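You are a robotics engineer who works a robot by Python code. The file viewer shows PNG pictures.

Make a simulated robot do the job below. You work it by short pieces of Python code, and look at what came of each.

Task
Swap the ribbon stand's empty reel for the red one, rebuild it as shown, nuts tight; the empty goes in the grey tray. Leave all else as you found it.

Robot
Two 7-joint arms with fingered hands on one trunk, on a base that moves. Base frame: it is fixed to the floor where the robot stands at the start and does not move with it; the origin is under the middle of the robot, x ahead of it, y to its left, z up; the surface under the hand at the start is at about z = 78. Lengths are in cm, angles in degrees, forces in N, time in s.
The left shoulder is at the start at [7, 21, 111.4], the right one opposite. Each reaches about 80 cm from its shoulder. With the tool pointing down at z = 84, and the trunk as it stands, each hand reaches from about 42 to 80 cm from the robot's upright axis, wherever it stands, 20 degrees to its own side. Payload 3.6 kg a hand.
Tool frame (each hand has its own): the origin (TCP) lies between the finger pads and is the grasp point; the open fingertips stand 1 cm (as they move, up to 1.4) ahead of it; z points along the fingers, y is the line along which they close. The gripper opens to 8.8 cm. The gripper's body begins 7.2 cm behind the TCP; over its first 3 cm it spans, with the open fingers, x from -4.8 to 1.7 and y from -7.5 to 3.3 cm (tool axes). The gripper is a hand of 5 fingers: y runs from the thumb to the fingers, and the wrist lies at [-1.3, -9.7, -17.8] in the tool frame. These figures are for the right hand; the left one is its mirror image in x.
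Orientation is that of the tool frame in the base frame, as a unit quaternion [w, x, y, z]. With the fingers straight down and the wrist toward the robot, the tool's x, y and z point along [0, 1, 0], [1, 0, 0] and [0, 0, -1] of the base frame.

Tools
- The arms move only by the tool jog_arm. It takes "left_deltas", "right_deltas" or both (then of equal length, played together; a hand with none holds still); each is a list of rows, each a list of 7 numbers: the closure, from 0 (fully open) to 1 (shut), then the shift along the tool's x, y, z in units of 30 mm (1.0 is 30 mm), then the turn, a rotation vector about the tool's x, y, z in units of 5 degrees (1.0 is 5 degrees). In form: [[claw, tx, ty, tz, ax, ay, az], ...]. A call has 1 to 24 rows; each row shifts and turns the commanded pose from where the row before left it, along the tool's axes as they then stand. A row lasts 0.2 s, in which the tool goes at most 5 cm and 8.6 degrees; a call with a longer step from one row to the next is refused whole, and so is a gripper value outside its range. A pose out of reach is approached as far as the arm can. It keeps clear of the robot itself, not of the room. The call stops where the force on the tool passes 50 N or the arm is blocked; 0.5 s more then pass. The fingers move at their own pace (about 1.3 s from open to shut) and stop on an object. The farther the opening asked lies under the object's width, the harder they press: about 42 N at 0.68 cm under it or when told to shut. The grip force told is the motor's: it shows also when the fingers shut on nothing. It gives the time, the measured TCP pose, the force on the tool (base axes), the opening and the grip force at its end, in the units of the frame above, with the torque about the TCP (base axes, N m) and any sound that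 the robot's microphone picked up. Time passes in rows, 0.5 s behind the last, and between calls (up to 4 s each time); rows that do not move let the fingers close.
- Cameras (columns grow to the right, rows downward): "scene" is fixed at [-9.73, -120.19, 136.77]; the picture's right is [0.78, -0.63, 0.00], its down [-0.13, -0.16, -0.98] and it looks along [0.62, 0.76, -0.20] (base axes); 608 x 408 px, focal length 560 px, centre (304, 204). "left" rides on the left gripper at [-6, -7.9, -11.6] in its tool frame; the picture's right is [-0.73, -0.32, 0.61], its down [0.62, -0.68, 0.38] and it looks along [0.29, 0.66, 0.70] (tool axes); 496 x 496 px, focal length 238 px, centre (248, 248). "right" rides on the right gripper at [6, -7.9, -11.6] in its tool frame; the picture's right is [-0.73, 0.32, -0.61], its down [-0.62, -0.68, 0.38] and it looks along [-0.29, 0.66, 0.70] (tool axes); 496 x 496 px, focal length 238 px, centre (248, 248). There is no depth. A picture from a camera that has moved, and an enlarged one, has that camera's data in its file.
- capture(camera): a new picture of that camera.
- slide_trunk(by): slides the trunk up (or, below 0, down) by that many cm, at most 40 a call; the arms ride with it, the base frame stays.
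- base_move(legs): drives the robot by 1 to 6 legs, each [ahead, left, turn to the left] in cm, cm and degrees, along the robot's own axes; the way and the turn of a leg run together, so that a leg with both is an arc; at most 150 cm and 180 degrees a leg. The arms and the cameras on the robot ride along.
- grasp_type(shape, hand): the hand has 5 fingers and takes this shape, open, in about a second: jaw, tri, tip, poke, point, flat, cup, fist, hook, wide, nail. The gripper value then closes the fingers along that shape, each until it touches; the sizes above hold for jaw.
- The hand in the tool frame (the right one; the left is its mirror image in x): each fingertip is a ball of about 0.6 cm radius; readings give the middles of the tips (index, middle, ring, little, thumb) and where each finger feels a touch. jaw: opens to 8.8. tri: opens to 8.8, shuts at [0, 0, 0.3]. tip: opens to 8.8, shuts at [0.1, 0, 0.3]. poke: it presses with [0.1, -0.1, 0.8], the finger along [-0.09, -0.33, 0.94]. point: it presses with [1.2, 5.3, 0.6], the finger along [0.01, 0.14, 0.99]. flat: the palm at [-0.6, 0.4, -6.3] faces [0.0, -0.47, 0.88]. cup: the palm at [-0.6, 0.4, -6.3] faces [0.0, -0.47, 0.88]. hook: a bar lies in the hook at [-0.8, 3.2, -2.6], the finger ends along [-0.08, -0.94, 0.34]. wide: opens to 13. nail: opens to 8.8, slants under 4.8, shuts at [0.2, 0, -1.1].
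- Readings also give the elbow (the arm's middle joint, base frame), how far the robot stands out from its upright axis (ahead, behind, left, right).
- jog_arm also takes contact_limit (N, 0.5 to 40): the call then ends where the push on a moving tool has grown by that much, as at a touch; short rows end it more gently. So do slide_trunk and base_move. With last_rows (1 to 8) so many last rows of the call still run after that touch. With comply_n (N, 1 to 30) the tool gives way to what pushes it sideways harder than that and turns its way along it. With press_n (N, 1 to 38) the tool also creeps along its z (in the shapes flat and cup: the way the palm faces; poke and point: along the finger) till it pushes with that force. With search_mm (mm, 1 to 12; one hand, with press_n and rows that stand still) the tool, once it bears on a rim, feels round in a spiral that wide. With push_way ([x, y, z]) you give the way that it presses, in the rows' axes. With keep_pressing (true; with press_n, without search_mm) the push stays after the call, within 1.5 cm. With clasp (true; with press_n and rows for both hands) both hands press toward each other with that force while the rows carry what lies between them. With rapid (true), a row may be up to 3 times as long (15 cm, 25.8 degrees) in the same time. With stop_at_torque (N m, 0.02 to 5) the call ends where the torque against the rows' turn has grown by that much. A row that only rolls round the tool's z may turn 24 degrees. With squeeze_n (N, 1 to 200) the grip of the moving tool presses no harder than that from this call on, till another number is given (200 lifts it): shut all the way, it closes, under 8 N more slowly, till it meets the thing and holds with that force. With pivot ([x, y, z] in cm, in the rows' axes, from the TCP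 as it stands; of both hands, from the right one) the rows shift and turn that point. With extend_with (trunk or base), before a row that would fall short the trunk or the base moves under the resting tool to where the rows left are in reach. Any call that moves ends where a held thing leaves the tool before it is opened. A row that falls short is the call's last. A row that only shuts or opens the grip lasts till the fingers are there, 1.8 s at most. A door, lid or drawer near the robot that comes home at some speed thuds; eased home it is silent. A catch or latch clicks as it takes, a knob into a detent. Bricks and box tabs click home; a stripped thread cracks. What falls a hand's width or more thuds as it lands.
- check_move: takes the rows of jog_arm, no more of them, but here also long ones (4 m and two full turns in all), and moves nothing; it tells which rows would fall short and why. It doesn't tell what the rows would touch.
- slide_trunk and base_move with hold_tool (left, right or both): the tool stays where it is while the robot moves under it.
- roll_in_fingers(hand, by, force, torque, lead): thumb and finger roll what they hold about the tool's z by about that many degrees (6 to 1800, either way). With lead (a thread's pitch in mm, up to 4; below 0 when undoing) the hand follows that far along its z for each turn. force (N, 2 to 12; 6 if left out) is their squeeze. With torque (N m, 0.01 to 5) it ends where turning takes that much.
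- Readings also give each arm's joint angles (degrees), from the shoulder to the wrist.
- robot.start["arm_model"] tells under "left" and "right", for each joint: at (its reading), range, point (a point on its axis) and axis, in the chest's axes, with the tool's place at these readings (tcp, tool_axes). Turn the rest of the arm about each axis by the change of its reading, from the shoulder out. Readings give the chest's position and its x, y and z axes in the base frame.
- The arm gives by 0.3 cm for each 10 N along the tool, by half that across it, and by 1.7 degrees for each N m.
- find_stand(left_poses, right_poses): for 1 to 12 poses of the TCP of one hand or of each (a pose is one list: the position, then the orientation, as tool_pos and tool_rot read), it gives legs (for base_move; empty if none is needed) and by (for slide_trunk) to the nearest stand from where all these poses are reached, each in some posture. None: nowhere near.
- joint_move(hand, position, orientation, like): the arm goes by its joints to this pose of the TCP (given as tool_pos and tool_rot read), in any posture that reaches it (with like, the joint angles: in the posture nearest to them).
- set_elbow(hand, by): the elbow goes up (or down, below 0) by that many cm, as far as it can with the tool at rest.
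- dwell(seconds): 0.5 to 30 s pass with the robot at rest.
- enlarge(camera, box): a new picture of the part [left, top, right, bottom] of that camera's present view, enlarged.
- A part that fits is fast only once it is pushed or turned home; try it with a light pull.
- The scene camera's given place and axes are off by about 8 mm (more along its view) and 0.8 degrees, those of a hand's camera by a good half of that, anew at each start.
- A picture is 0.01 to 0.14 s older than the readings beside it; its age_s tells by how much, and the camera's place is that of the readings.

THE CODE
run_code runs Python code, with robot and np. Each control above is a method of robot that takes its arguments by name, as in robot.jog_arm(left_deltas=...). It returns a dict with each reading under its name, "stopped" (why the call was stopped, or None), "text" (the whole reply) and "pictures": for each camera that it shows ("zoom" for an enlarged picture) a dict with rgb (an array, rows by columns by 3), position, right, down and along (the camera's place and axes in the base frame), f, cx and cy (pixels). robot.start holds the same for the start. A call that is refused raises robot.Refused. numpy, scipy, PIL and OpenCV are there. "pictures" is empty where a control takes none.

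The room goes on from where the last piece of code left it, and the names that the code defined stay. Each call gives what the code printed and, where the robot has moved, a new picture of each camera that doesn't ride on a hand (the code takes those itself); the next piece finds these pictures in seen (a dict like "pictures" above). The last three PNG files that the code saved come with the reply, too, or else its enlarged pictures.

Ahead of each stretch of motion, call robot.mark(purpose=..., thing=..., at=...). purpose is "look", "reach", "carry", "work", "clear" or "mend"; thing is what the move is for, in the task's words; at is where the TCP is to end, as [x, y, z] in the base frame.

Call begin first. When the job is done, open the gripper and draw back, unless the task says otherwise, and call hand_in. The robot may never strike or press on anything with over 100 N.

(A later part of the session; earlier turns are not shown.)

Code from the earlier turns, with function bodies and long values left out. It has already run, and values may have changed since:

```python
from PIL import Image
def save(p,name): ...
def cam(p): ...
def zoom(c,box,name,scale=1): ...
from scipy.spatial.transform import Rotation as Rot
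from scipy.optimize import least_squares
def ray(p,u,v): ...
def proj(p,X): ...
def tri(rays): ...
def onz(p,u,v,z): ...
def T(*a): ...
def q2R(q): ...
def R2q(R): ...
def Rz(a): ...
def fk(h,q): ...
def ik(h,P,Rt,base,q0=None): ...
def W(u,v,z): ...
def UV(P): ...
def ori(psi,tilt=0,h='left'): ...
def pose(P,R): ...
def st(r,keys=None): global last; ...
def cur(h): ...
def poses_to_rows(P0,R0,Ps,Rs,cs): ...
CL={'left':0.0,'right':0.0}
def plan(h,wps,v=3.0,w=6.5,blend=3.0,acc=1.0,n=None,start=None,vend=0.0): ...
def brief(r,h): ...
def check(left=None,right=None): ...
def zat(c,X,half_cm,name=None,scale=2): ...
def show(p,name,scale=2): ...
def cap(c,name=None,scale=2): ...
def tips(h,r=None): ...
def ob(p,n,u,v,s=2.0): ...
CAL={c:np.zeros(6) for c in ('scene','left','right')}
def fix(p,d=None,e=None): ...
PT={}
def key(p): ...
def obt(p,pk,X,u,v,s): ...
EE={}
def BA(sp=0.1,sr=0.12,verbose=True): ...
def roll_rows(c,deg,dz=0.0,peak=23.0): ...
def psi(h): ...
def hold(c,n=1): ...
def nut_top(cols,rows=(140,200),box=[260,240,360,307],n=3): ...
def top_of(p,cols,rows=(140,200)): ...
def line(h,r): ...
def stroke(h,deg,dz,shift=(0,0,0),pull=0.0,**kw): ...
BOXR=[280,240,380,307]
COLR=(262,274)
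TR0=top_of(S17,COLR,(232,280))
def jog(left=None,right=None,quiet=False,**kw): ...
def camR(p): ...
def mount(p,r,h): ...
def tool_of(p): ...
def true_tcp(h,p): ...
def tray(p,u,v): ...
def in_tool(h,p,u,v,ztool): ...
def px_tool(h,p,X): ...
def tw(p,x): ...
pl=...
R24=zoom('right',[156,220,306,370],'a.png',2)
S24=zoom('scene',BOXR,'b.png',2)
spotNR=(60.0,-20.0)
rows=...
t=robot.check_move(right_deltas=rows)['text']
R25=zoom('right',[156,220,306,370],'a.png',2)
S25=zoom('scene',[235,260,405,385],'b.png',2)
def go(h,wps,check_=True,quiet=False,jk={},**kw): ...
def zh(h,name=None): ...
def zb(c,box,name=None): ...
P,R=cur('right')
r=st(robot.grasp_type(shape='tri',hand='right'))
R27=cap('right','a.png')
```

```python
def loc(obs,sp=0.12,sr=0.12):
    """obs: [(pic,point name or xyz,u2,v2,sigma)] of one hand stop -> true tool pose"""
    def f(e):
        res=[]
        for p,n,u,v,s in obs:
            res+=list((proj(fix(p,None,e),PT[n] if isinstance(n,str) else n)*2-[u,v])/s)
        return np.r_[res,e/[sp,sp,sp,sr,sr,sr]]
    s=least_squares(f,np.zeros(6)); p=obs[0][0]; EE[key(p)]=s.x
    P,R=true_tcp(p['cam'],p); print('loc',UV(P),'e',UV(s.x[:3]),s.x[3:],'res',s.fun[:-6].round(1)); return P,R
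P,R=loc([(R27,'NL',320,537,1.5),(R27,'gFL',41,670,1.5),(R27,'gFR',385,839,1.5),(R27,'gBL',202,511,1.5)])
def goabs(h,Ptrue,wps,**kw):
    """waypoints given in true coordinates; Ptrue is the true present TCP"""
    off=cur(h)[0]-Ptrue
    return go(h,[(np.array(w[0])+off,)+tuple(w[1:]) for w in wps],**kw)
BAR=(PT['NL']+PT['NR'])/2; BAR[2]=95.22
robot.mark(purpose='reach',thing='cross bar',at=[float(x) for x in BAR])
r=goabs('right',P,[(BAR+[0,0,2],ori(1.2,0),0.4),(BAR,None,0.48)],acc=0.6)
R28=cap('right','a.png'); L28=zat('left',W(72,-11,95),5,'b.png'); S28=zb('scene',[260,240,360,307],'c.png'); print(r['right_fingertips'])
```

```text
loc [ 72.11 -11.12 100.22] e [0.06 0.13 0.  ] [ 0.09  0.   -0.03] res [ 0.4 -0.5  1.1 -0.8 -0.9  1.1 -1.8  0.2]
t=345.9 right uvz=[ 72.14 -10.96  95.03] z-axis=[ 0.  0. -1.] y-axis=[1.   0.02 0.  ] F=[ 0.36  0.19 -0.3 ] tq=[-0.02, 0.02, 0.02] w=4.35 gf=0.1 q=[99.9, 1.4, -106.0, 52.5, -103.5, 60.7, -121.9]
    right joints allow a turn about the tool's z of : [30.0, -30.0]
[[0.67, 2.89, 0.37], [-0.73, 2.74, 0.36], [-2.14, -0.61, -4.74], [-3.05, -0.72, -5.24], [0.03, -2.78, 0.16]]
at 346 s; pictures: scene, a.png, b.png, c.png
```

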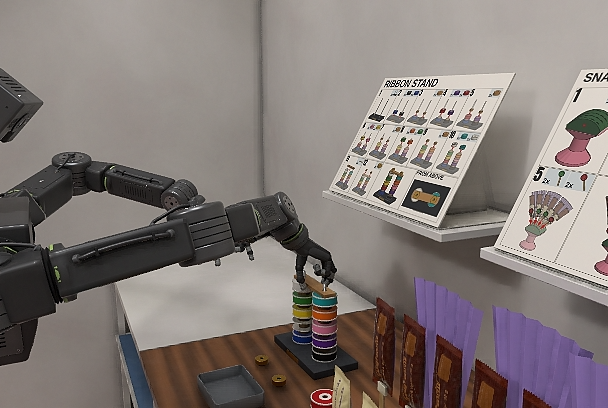

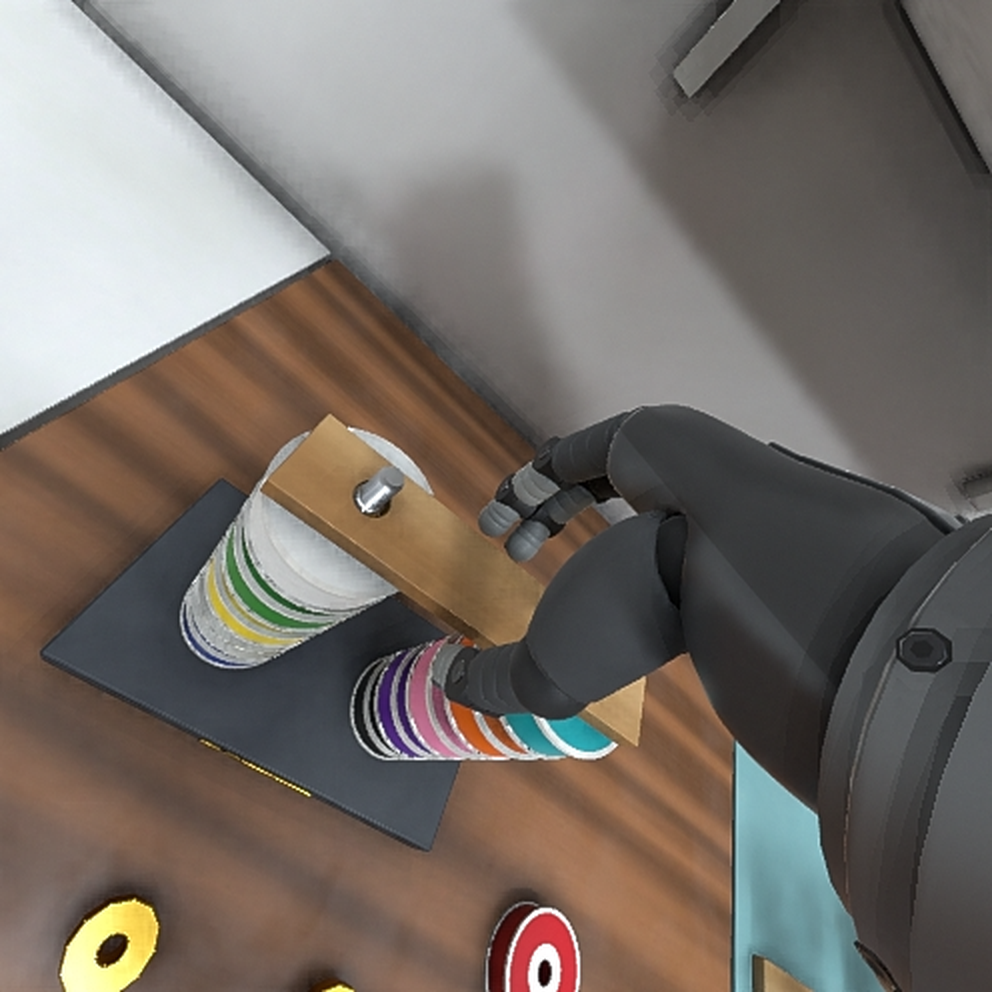

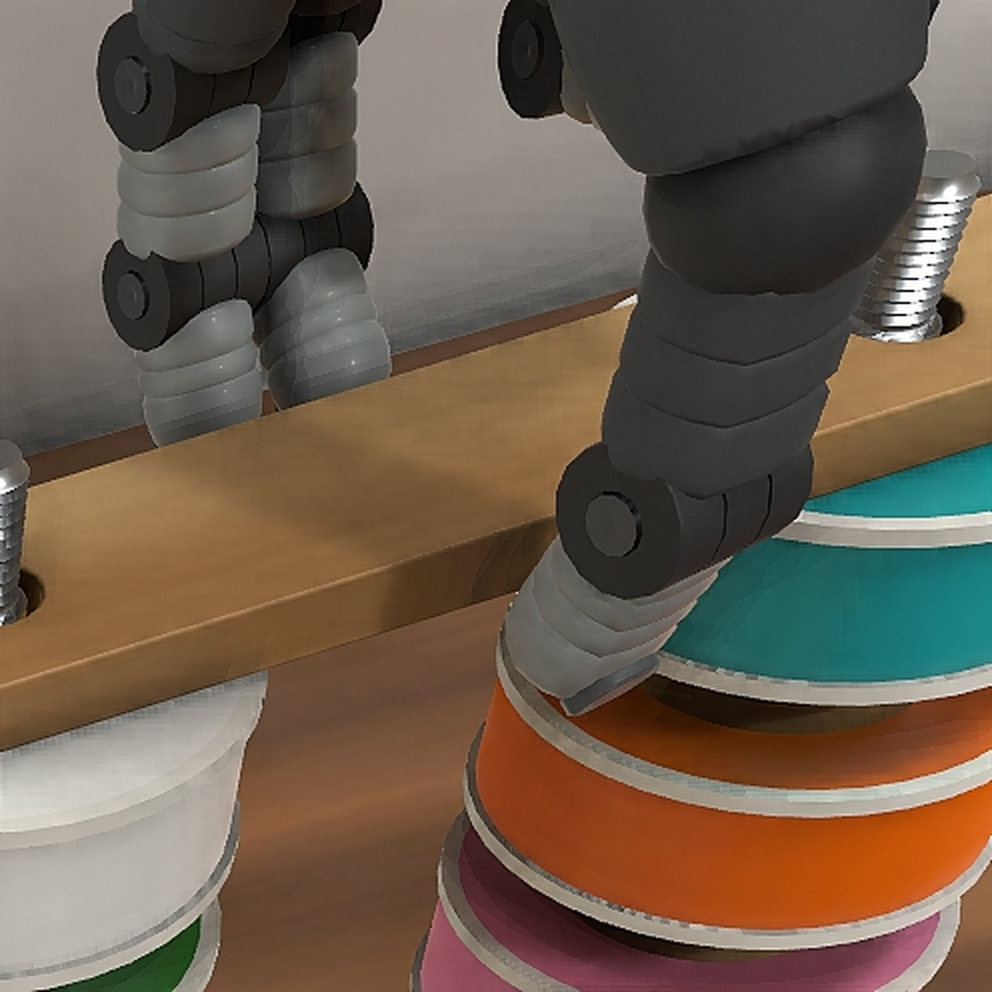

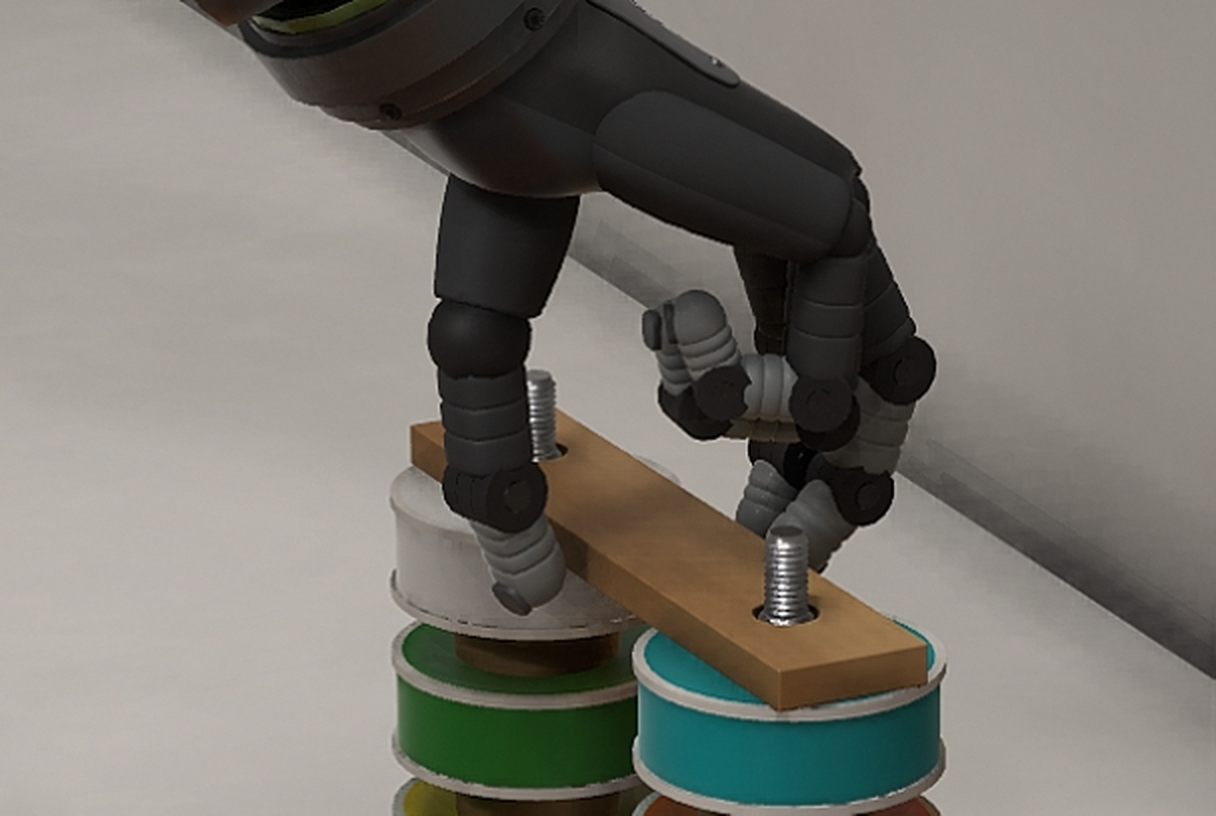

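```python
P,R=loc([(R28,'NL',393,477,1.5),(R28,'gFL',41,654,1.5),(R28,'gFR',429,850,1.5),(R28,'gBL',221,478,1.5)])
d=R.T@(BAR-P); print(d)
rows=[[0.6,d[0]/3,d[1]/3,d[2]/3,0,0,0]]+hold(1)+hold(1,2)
r=jog(right=rows,squeeze_n=10); print(r['right_fingertips'])
R29f=cap('right'); R29=zb('right',[110,180,350,420],'a.png'); L29=zat('left',W(72,-11,95),8,'b.png'); S29=zb('scene',[260,240,360,307],'c.png')
BAR_ON=cur('right')
```

```text
loc [ 72.02 -10.95  95.13] e [0.   0.04 0.02] [ 0.03  0.04 -0.04] res [ 0.4 -0.4  0.6 -0.8 -0.3  0.9 -1.4  0.8]
[-0.08 -0.   -0.09]
t=347.9 right uvz=[ 72.14 -11.18  95.14] z-axis=[ 0.  0. -1.] y-axis=[1.   0.02 0.  ] F=[ 2.23  0.14 -1.  ] tq=[-0.02, -0.01, 0.01] w=2.51 gf=9.9 q=[100.0, 1.6, -106.0, 52.7, -103.4, 60.8, -122.0]
    left_mean force : [0.01, -0.15, 0.05]
    right_mean force : [0.99, 0.03, -0.05]
    right_touch : [[0.66, 1.34, 0.3], [-0.84, 1.39, 0.29], None, None, [-0.05, -1.6, 0.22]]
    right joints allow a turn about the tool's z of : [30.0, -30.0]
[[0.65, 1.85, 0.32], [-0.82, 1.8, 0.34], [-2.09, -0.64, -5.2], [-2.96, -0.74, -5.71], [0.0, -2.01, 0.19]]
at 348 s; pictures: scene, a.png, b.png, c.png
```

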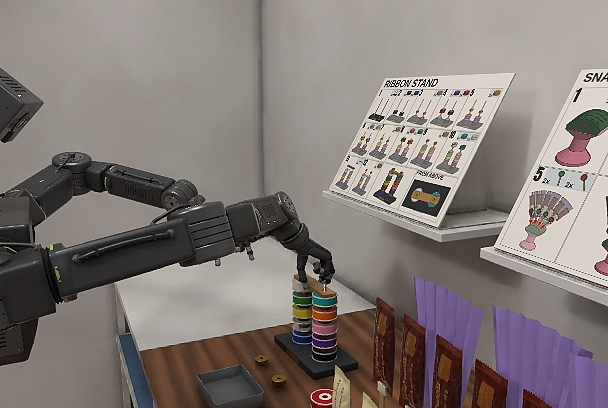

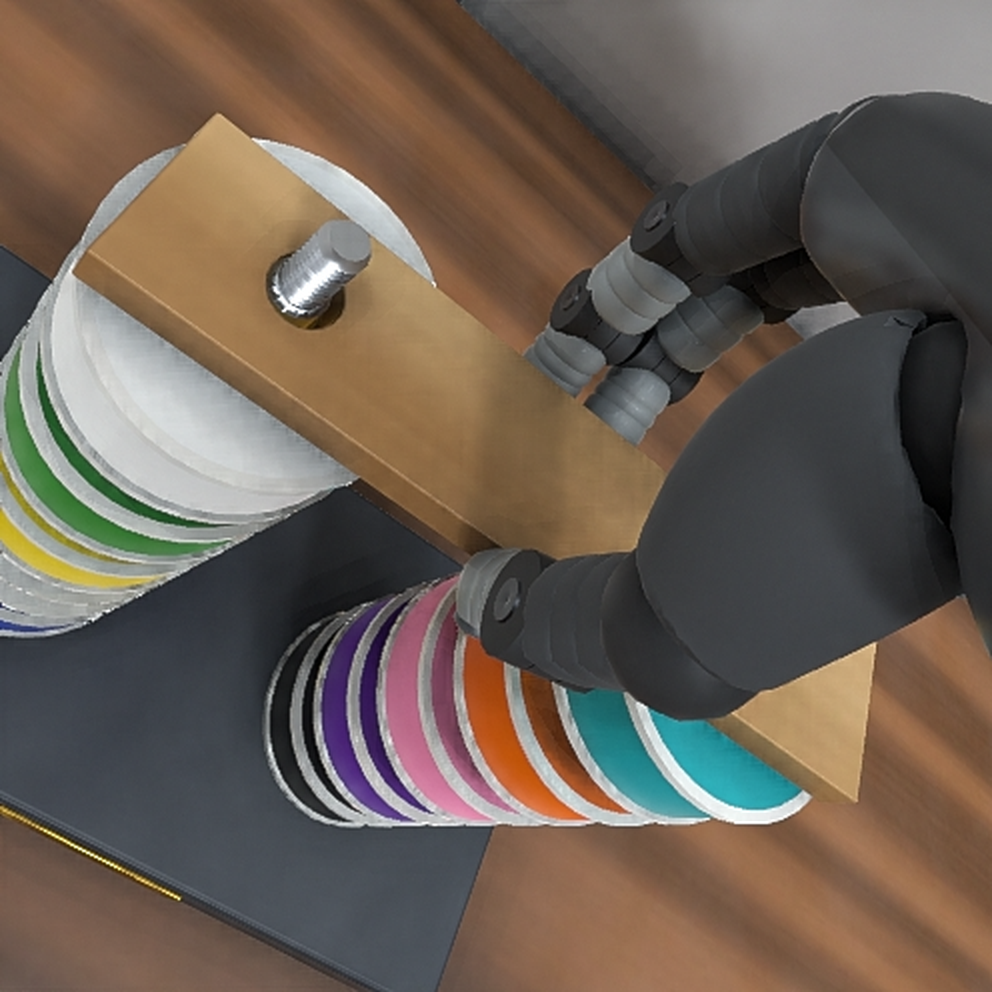

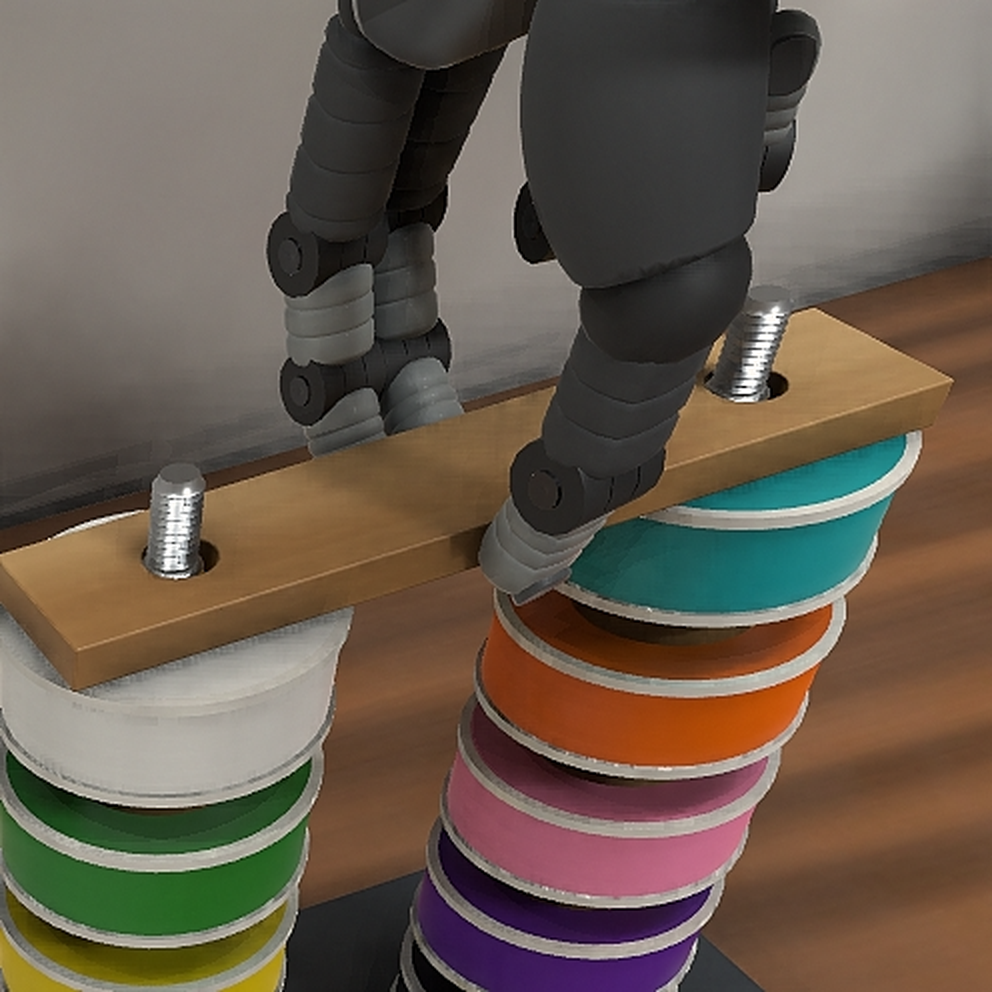

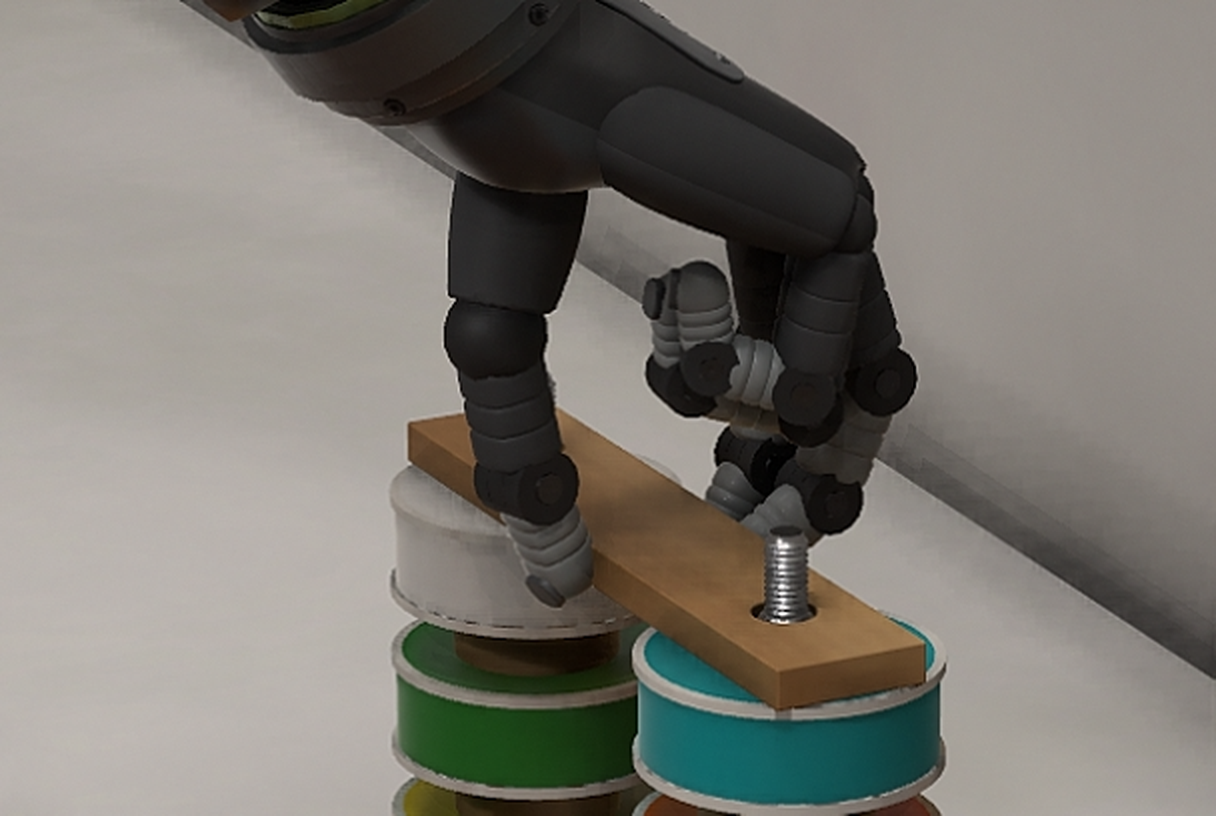

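```python
WAIT_R=W(44,-40,101); RWAIT=ori(25,0)@Rot.from_euler('x',-15,degrees=True).as_matrix(); print(UV(RWAIT[:,2]))
robot.mark(purpose='carry',thing='cross bar',at=[float(x) for x in WAIT_R])
rows=[[1,0.06/3,0.06/3,-0.15/3,0,0,0]]+[[1,0,0,-0.48/3,0,0,0]]*7
r=jog(right=rows,contact_limit=4); assert not r['stopped']
R30=zb('right',[110,180,350,420],'a.png'); L30=zat('left',W(72,-11,97),8,'b.png'); S30=zb('scene',[260,240,360,307],'c.png')
BAR_UP=cur('right')
```

```text
[ 0.23  0.11 -0.97]
t=350.0 right uvz=[ 72.13 -10.87  98.76] z-axis=[ 0.  0. -1.] y-axis=[1.   0.02 0.  ] F=[ 0.44  0.31 -0.7 ] tq=[-0.01, 0.03, 0.01] w=2.47 gf=10.0 q=[102.7, 0.8, -104.0, 50.5, -101.0, 63.7, -125.2]
    right_touch : [[0.6, 1.4, 0.35], [-0.69, 1.32, 0.33], None, None, [0.06, -1.62, 0.19]]
    right joints allow a turn about the tool's z of : [30.0, -30.0]
at 350 s; pictures: scene, a.png, b.png, c.png
```

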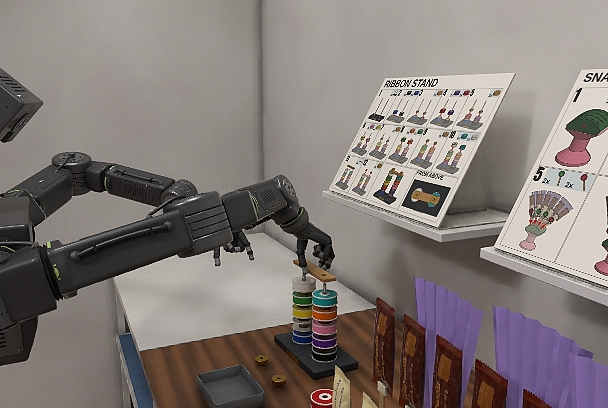

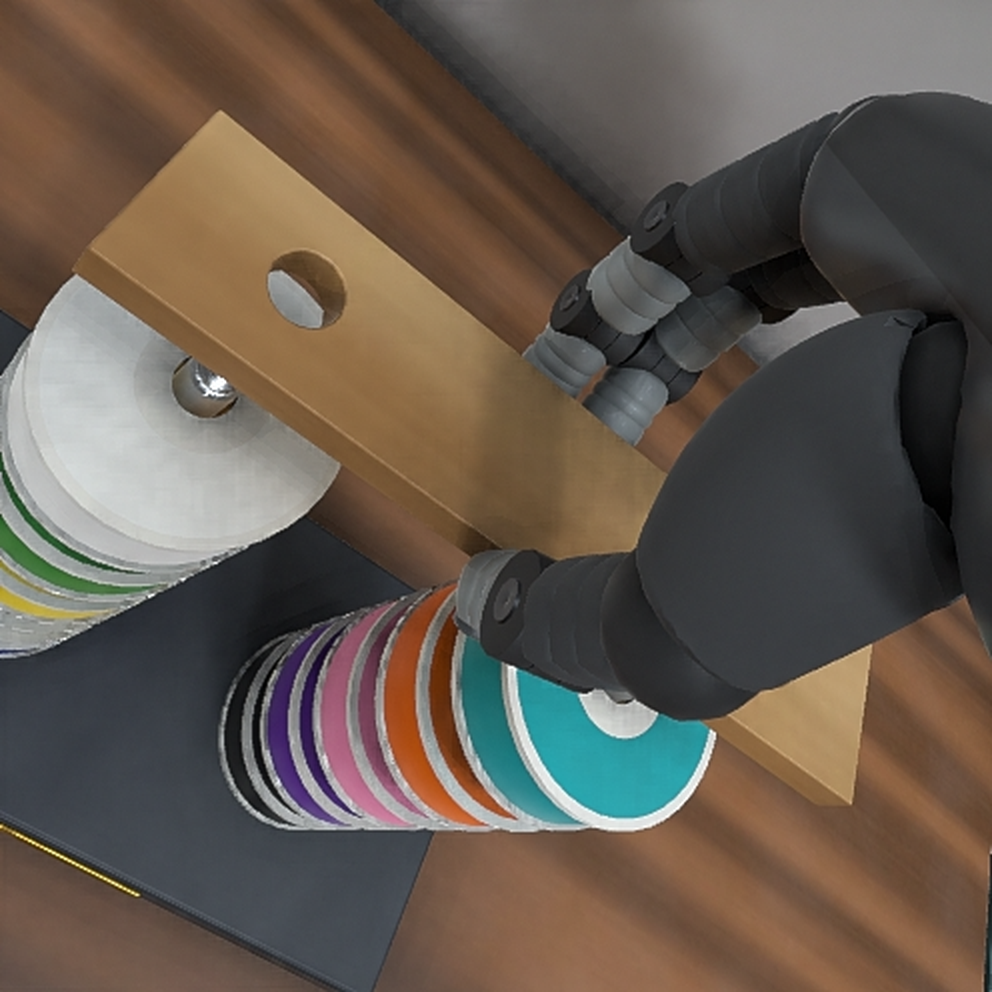

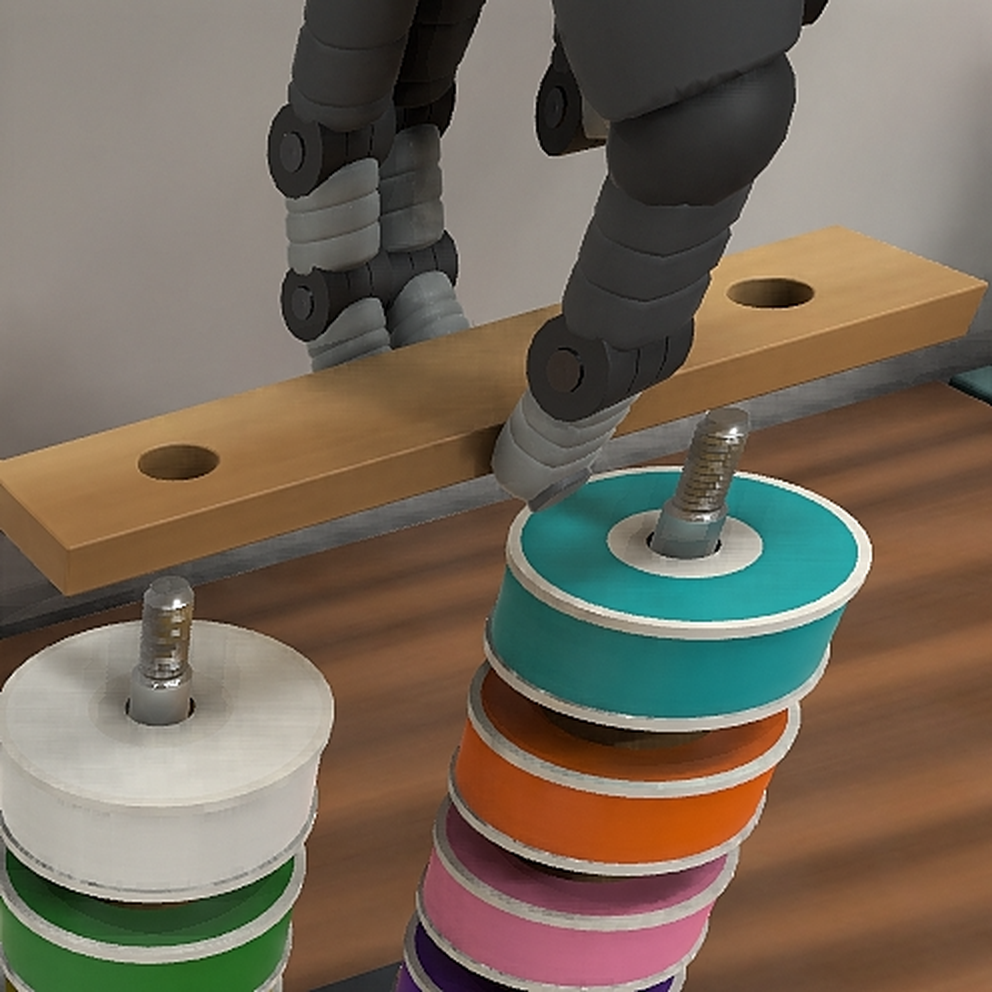

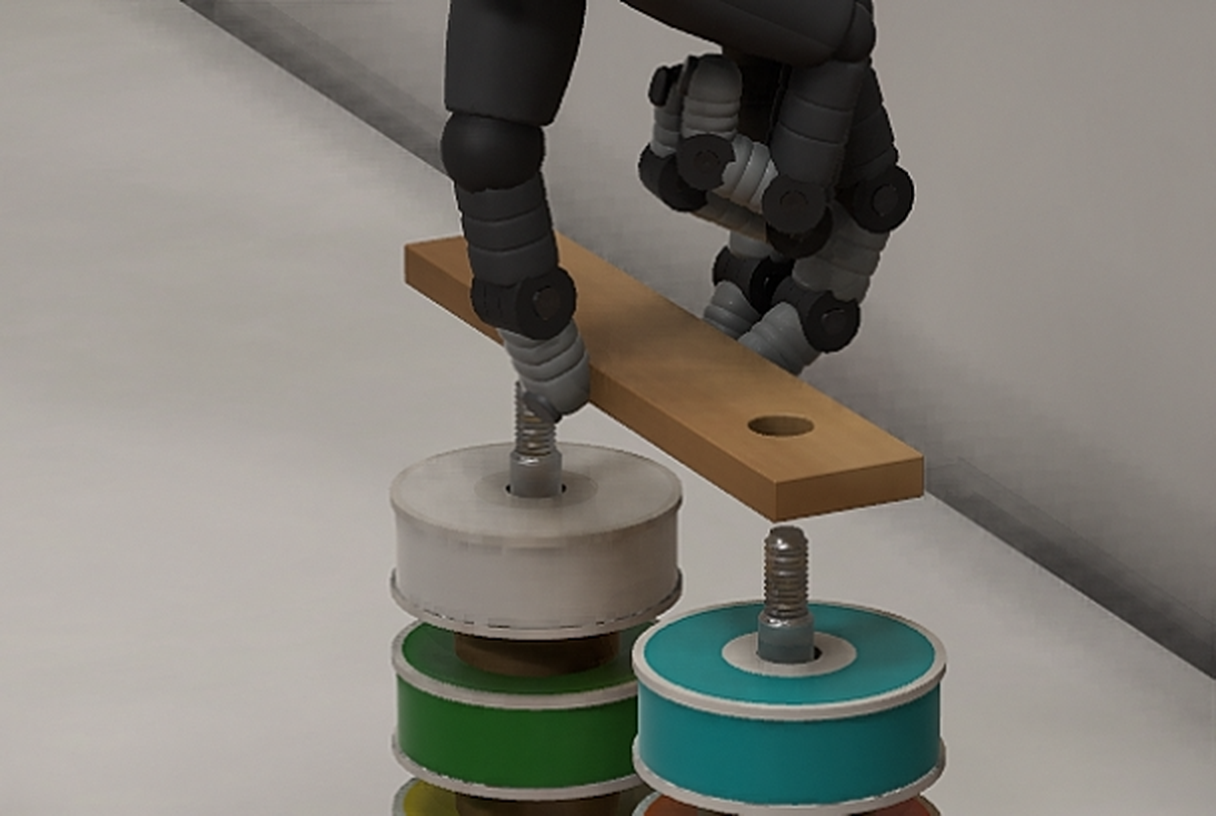

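```python
POST=PT['NL'].copy()
def at(z,xy=None): 
    p=(POST if xy is None else W(xy[0],xy[1],0)).copy(); p[2]=z; return p
RL=ori(10,30); G=np.array([0,-0.1,0.28])
def tcp_for(c,R=None): return np.array(c)-(RL if R is None else R)@G
P,R=cur('right')
rr=plan('right',[(P+W(-8,-4,2),ori(5,0)),(WAIT_R,RWAIT)],v=2.8,blend=[6],acc=0.6)
ll=plan('left',[(W(66,0,101),RL,0.1),(tcp_for(at(98.5)),RL,0.1)],v=2.5,blend=[5],acc=0.6)
ll=hold(CL['left'],8)+ll
print(len(rr),len(ll))
n=max(len(rr),len(ll)); rr2=rr+hold(1,n-len(rr)); ll2=ll+hold(0.1,n-len(ll))
t=robot.check_move(left_deltas=ll2,right_deltas=rr2)['text']; print(t); assert t.startswith('every')
robot.mark(purpose='reach',thing='white reel',at=[float(x) for x in tcp_for(at(93.65))])
r=jog(left=ll2,right=rr2)
L31=cap('left','a.png'); R31=cap('right','b.png'); S31=zb('scene',[250,225,370,305],'c.png')
print(proj(fix(L31),np.array([PT[k] for k in ('NL','NR','gFL','gFR','gBR')]))*2)
```

```text
20 20
every row is in reach
left fingertips at the last pose, as now bent (base frame): [[72.8, -23.2, 98.4], [68.4, -20.2, 101.8], [68.3, -18.7, 101.7], [68.2, -17.5, 101.7], [64.1, -22.7, 98.5]]
right fingertips at the last pose, as now bent (base frame): [[34.7, -48.5, 101.1], [35.1, -49.9, 101.2], [31.8, -51.9, 106.2], [31.9, -52.9, 106.6], [31.3, -49.9, 100.3]]
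t=355.1 left uvz=[71.97 -5.81 98.73] z-axis=[ 0.09 -0.49 -0.87] y-axis=[0.98 0.17 0.  ] F=[-0.2  -0.46 -0.4 ] tq=[0.0, 0.03, -0.01] w=7.72 gf=0.1 q=[108.4, 28.7, -115.6, 76.8, 86.4, -35.7, 76.1]
    right_touch : [[0.8, 1.43, 0.25], [-0.74, 1.43, 0.31], None, None, [0.18, -1.5, 0.23]]
    left joints allow a turn about the tool's z of : [90.0, -70.0]
    right joints allow a turn about the tool's z of : [0.0, -10.0]
t=355.1 right uvz=[ 44.04 -40.15 101.04] z-axis=[ 0.23  0.11 -0.97] y-axis=[0.87 0.41 0.26] F=[ 0.65 -0.15 -0.2 ] tq=[0.0, 0.0, 0.0] w=2.43 gf=9.9 q=[121.0, 97.7, -106.9, 142.3, -102.3, 53.5, -153.7]
    right_touch : [[0.8, 1.43, 0.25], [-0.74, 1.43, 0.31], None, None, [0.18, -1.5, 0.23]]
    left joints allow a turn about the tool's z of : [90.0, -70.0]
    right joints allow a turn about the tool's z of : [0.0, -10.0]
[[507.28 598.91]
 [785.39 528.73]
 [477.22 863.77]
 [849.89 770.63]
 [743.98 596.9 ]]
at 355 s; pictures: scene, a.png, b.png, c.png
```

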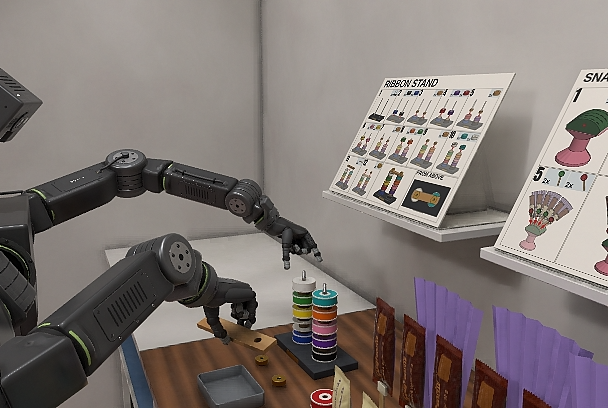

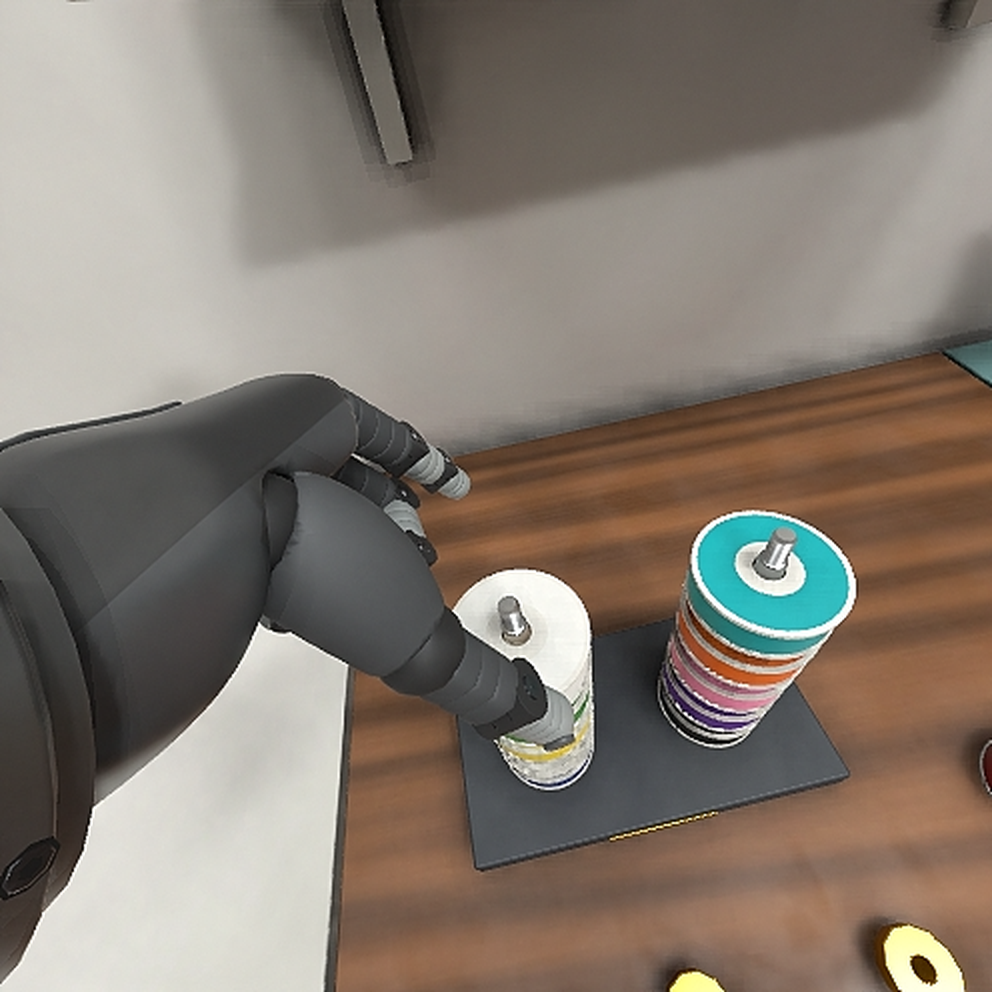

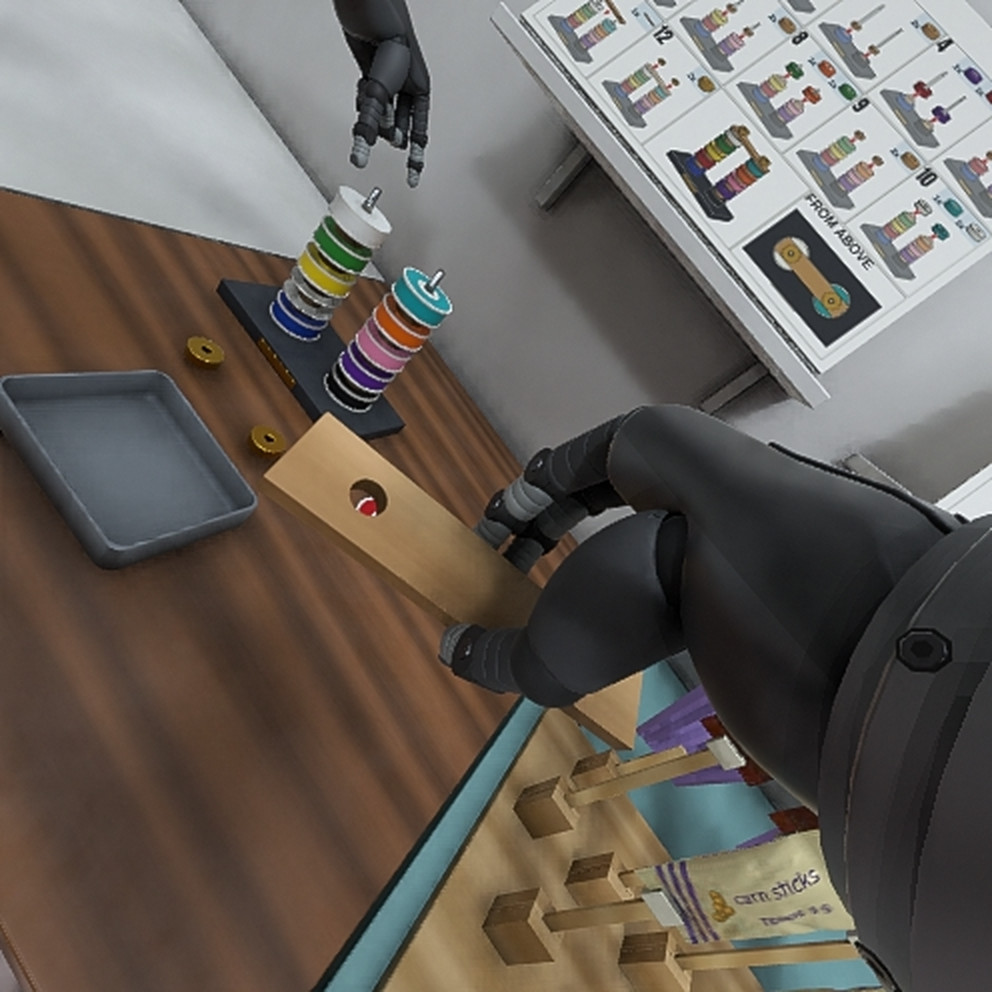

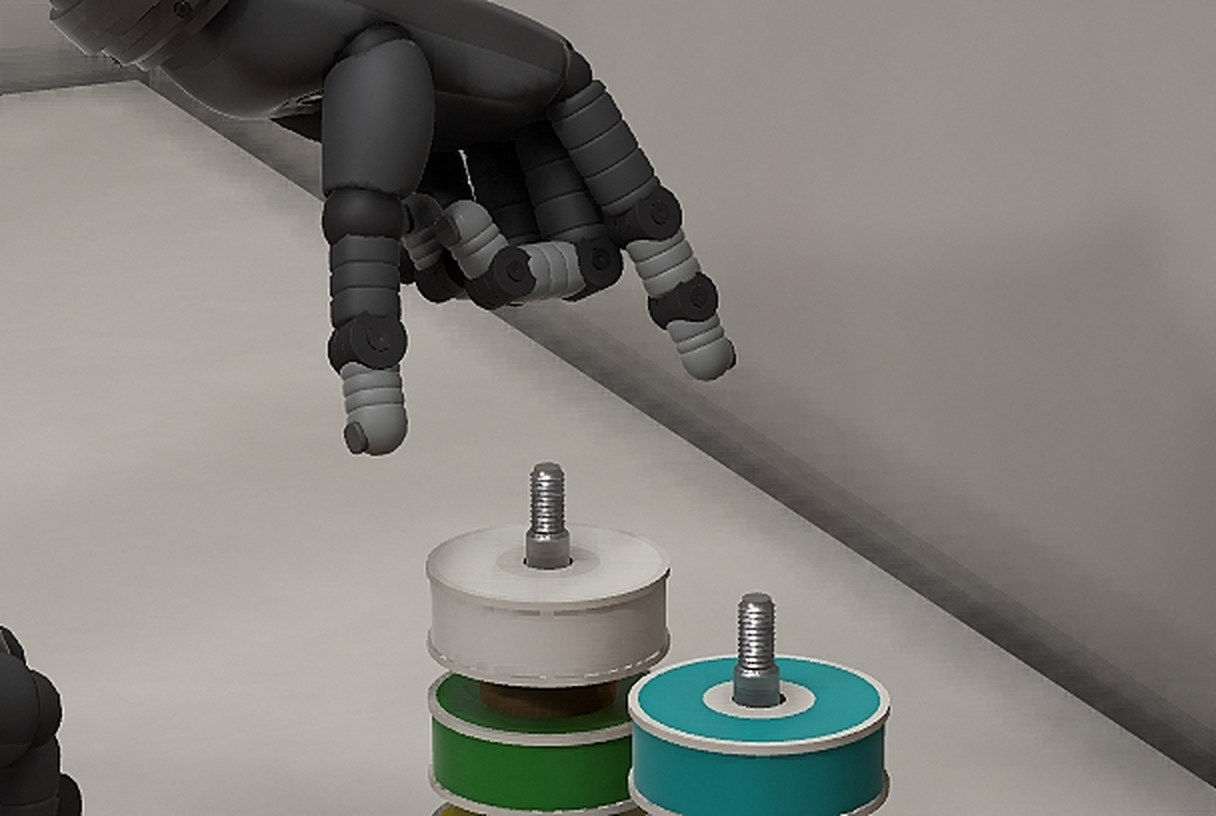

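```python
BOXES={'NL':[215,262,298,345],'NR':[350,225,433,308],'gFL':[200,390,283,473],'gFR':[380,345,463,428]}
REF={k:zb('left',b) for k,b in BOXES.items()}
im=np.vstack([np.hstack([REF['NL']['rgb'],REF['NR']['rgb']]),np.hstack([REF['gFL']['rgb'],REF['gFR']['rgb']])])
Image.fromarray(im.astype(np.uint8)).save('a.png')
for k in REF: print(k,proj(fix(REF[k]),PT[k]))
R31z=zat('right',at(95),7,'b.png'); print(proj(fix(R31z),np.array([PT['NL'],PT['NR']]))*2, last['left_fingertips'])
```

```text
NL [230.91 223.74]
NR [255.07 235.19]
gFL [230.69 250.16]
gFR [268.49 240.8 ]
[[548.67 420.58]
 [934.49 918.38]] [[0.06, 4.56, 0.29], [0.7, -0.32, -4.02], [2.1, -0.44, -4.67], [3.12, -0.58, -5.22], [-0.02, -4.62, 0.22]]
at 355 s; pictures: a.png, b.png
```

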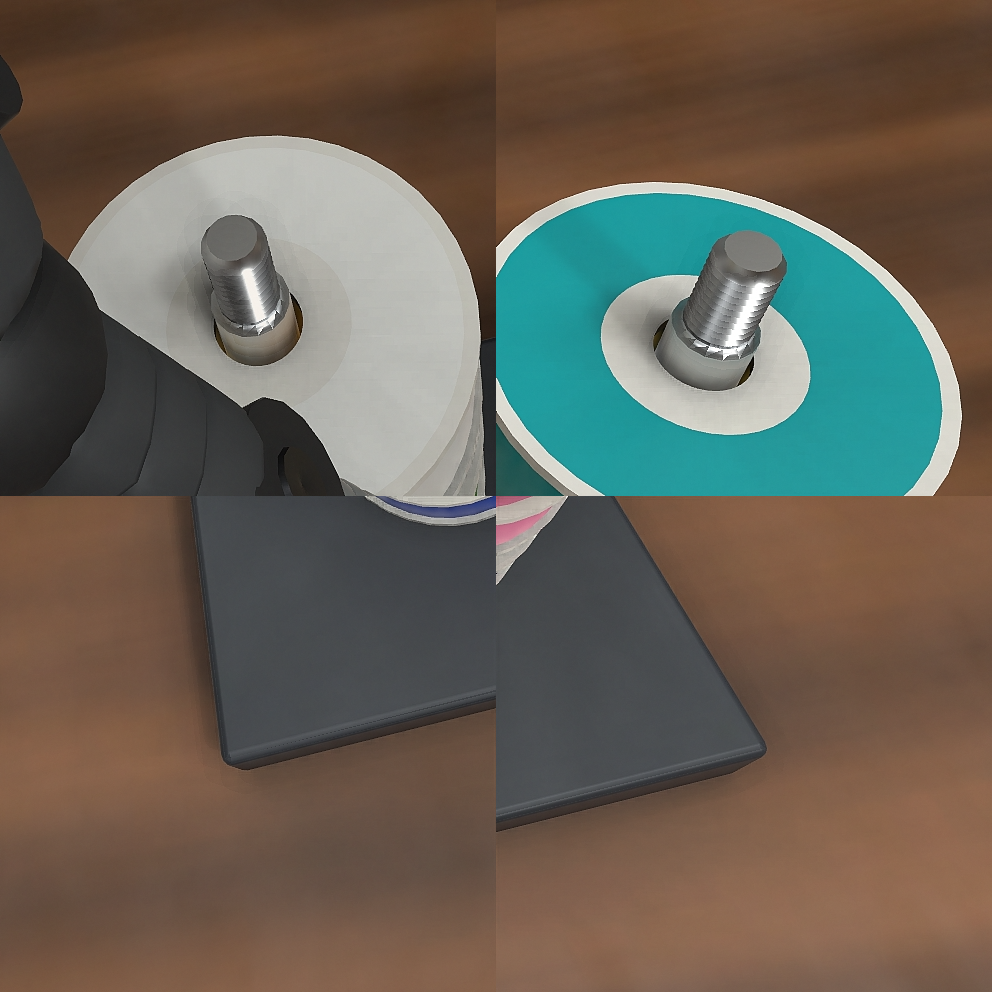

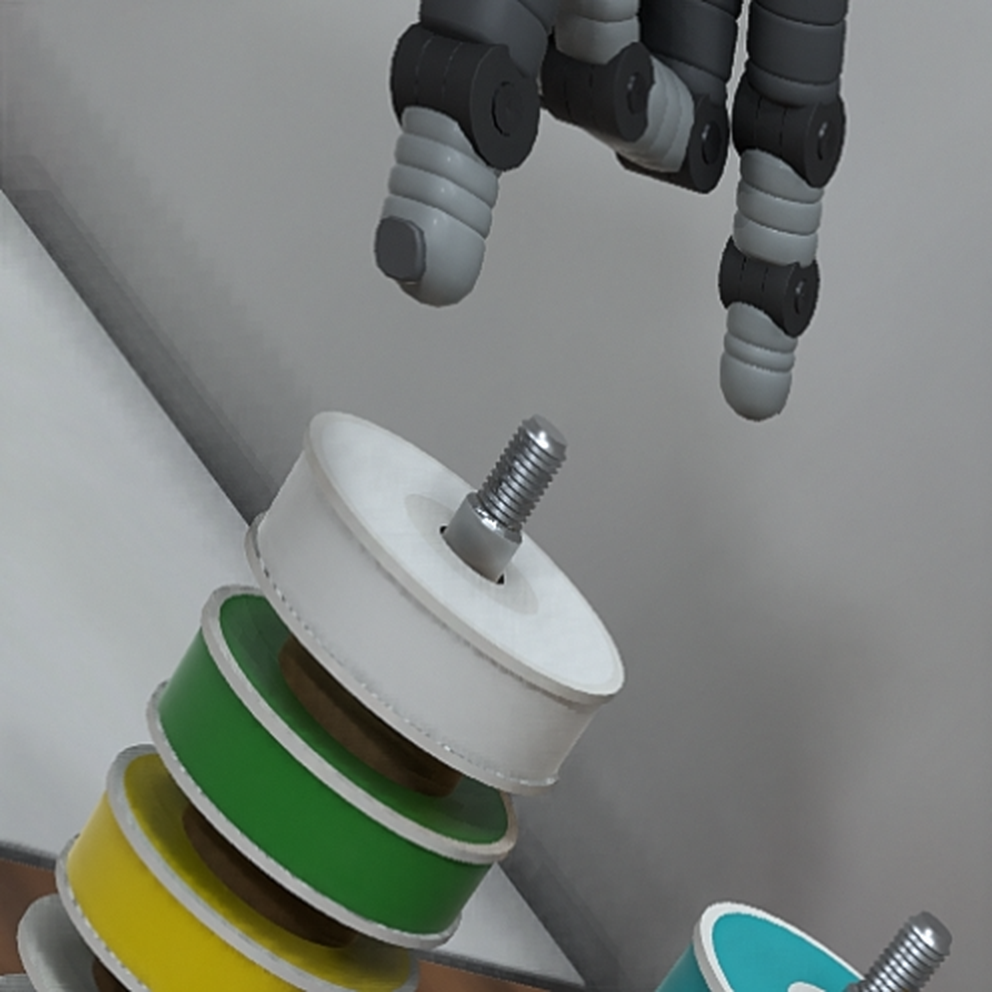

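```python
RP={'NL':(233,238),'NR':(257,251),'gFL':(226,260),'gFR':(270,252)}
for k,(u,v) in RP.items(): ob(REF[k],k,2*u,2*v,3 if k[0]=='N' else 6)
ob(R31z,'NL',547,427,2.5);ob(R31z,'NR',929,924,2.5)
i31,t31=tw(L31,[0.06,4.56,0.29]),tw(L31,[-0.02,-4.62,0.22])
obt(R31z,L31,i31,757,384,4);obt(R31z,L31,t31,436,256,5);obt(S31,L31,i31,707,353,3);obt(S31,L31,t31,378,425,4)
BA(sp=0.12,sr=0.12,verbose=False); print(CAL,[(k,UV(PT[k])) for k in ('NL','NR','gFL','red')])
POST=PT['NL'].copy()
P,R=true_tcp('left',L31); print('true',UV(P),'rot err',np.degrees(Rot.from_matrix(R@RL.T).as_rotvec()))
REFPOSE=(P,R); REFE=EE[key(L31)].copy()
CMD={'left':(P.copy(),RL.copy())}
def advance(P,R,rows):
    for w in rows:
        P=P+R@(np.array(w[1:4])*3); R=R@Rot.from_rotvec(np.radians(np.array(w[4:7])*5)).as_matrix()
    return P,R
def run(h,rows,quiet=False,**jk):
    """run rows and keep the book of the commanded pose"""
    t=robot.check_move(**{h+'_deltas':rows})['text']
    if not t.startswith('every'): raise RuntimeError(t)
    P0,R0=CMD[h]; r=jog(**{h:rows},quiet=quiet,**jk); P1,R1=advance(P0,R0,rows)
    if r['stopped']:
        d=P1-P0; n=np.linalg.norm(d)
        if n>1e-6: d/=n; P1=P0+d*np.clip((cur(h)[0]-P0)@d,0,n)
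    CMD[h]=(P1,R1); print('   cmd',UV(P1),'read-cmd',UV(cur(h)[0]-P1)); return r
def mv(h,wps,jk={},quiet=False,pre=[],post=[],**kw):
    st0=advance(*CMD[h],pre); c0=CL[h]
    if pre: CL[h]=pre[-1][0]
    rows=plan(h,wps,start=st0,**kw); CL[h]=c0
    return run(h,pre+rows+post,quiet=quiet,**jk)
robot.mark(purpose='reach',thing='white reel',at=[float(x) for x in tcp_for(at(93.65))])
r=mv('left',[(tcp_for(at(93.65)),RL,0.2)],acc=0.6)
def tile(ps,name,h=600):
    ims=[Image.fromarray(np.asarray(p['rgb']).astype(np.uint8)) for p in ps]
    ims=[im.resize((int(im.width*h/im.height),h),Image.LANCZOS) for im in ims]
    Image.fromarray(np.hstack([np.asarray(i) for i in ims])).save(name)
LB=[165,195,345,375]
a=zb('left',LB); b=zat('right',at(94),6); c=zb('scene',[260,245,360,312]); tile([a,b,c],'a.png',496); print(r['left_fingertips'])
```

```text
{'scene': array([-0.19, -1.27,  0.53,  0.09, -0.2 ,  0.38]), 'left': array([ 0.28,  0.41, -0.21,  0.21,  0.33,  0.23]), 'right': array([ 0.02, -0.38, -0.6 , -0.2 ,  0.35,  0.11])} [('NL', array([71.9 , -6.02, 96.86])), ('NR', array([ 72.11, -16.  ,  96.86])), ('gFL', array([66.38, -0.77, 79.78])), ('red', array([ 64.43, -31.16,  80.12]))]
true [72.02 -5.72 98.79] rot err [ 0.08 -0.05  0.1 ]
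t=356.7 left uvz=[72.17 -5.79 93.81] z-axis=[ 0.09 -0.49 -0.87] y-axis=[0.98 0.17 0.  ] F=[-0.85 -0.31 -0.5 ] tq=[-0.03, 0.01, 0.05] w=6.98 gf=0.1 q=[104.5, 27.4, -118.7, 76.3, 80.9, -30.6, 81.2]
    right_touch : [[0.85, 1.34, 0.22], [-0.64, 1.4, 0.31], None, None, [0.07, -1.57, 0.18]]
    left joints allow a turn about the tool's z of : [20.0, -70.0]
   cmd [71.98 -5.87 93.89] read-cmd [ 0.2   0.08 -0.08]
[[-0.02, 4.2, 0.29], [0.7, -0.32, -4.02], [2.1, -0.44, -4.67], [3.12, -0.58, -5.22], [0.0, -4.21, 0.33]]
at 357 s; pictures: scene, a.png
```

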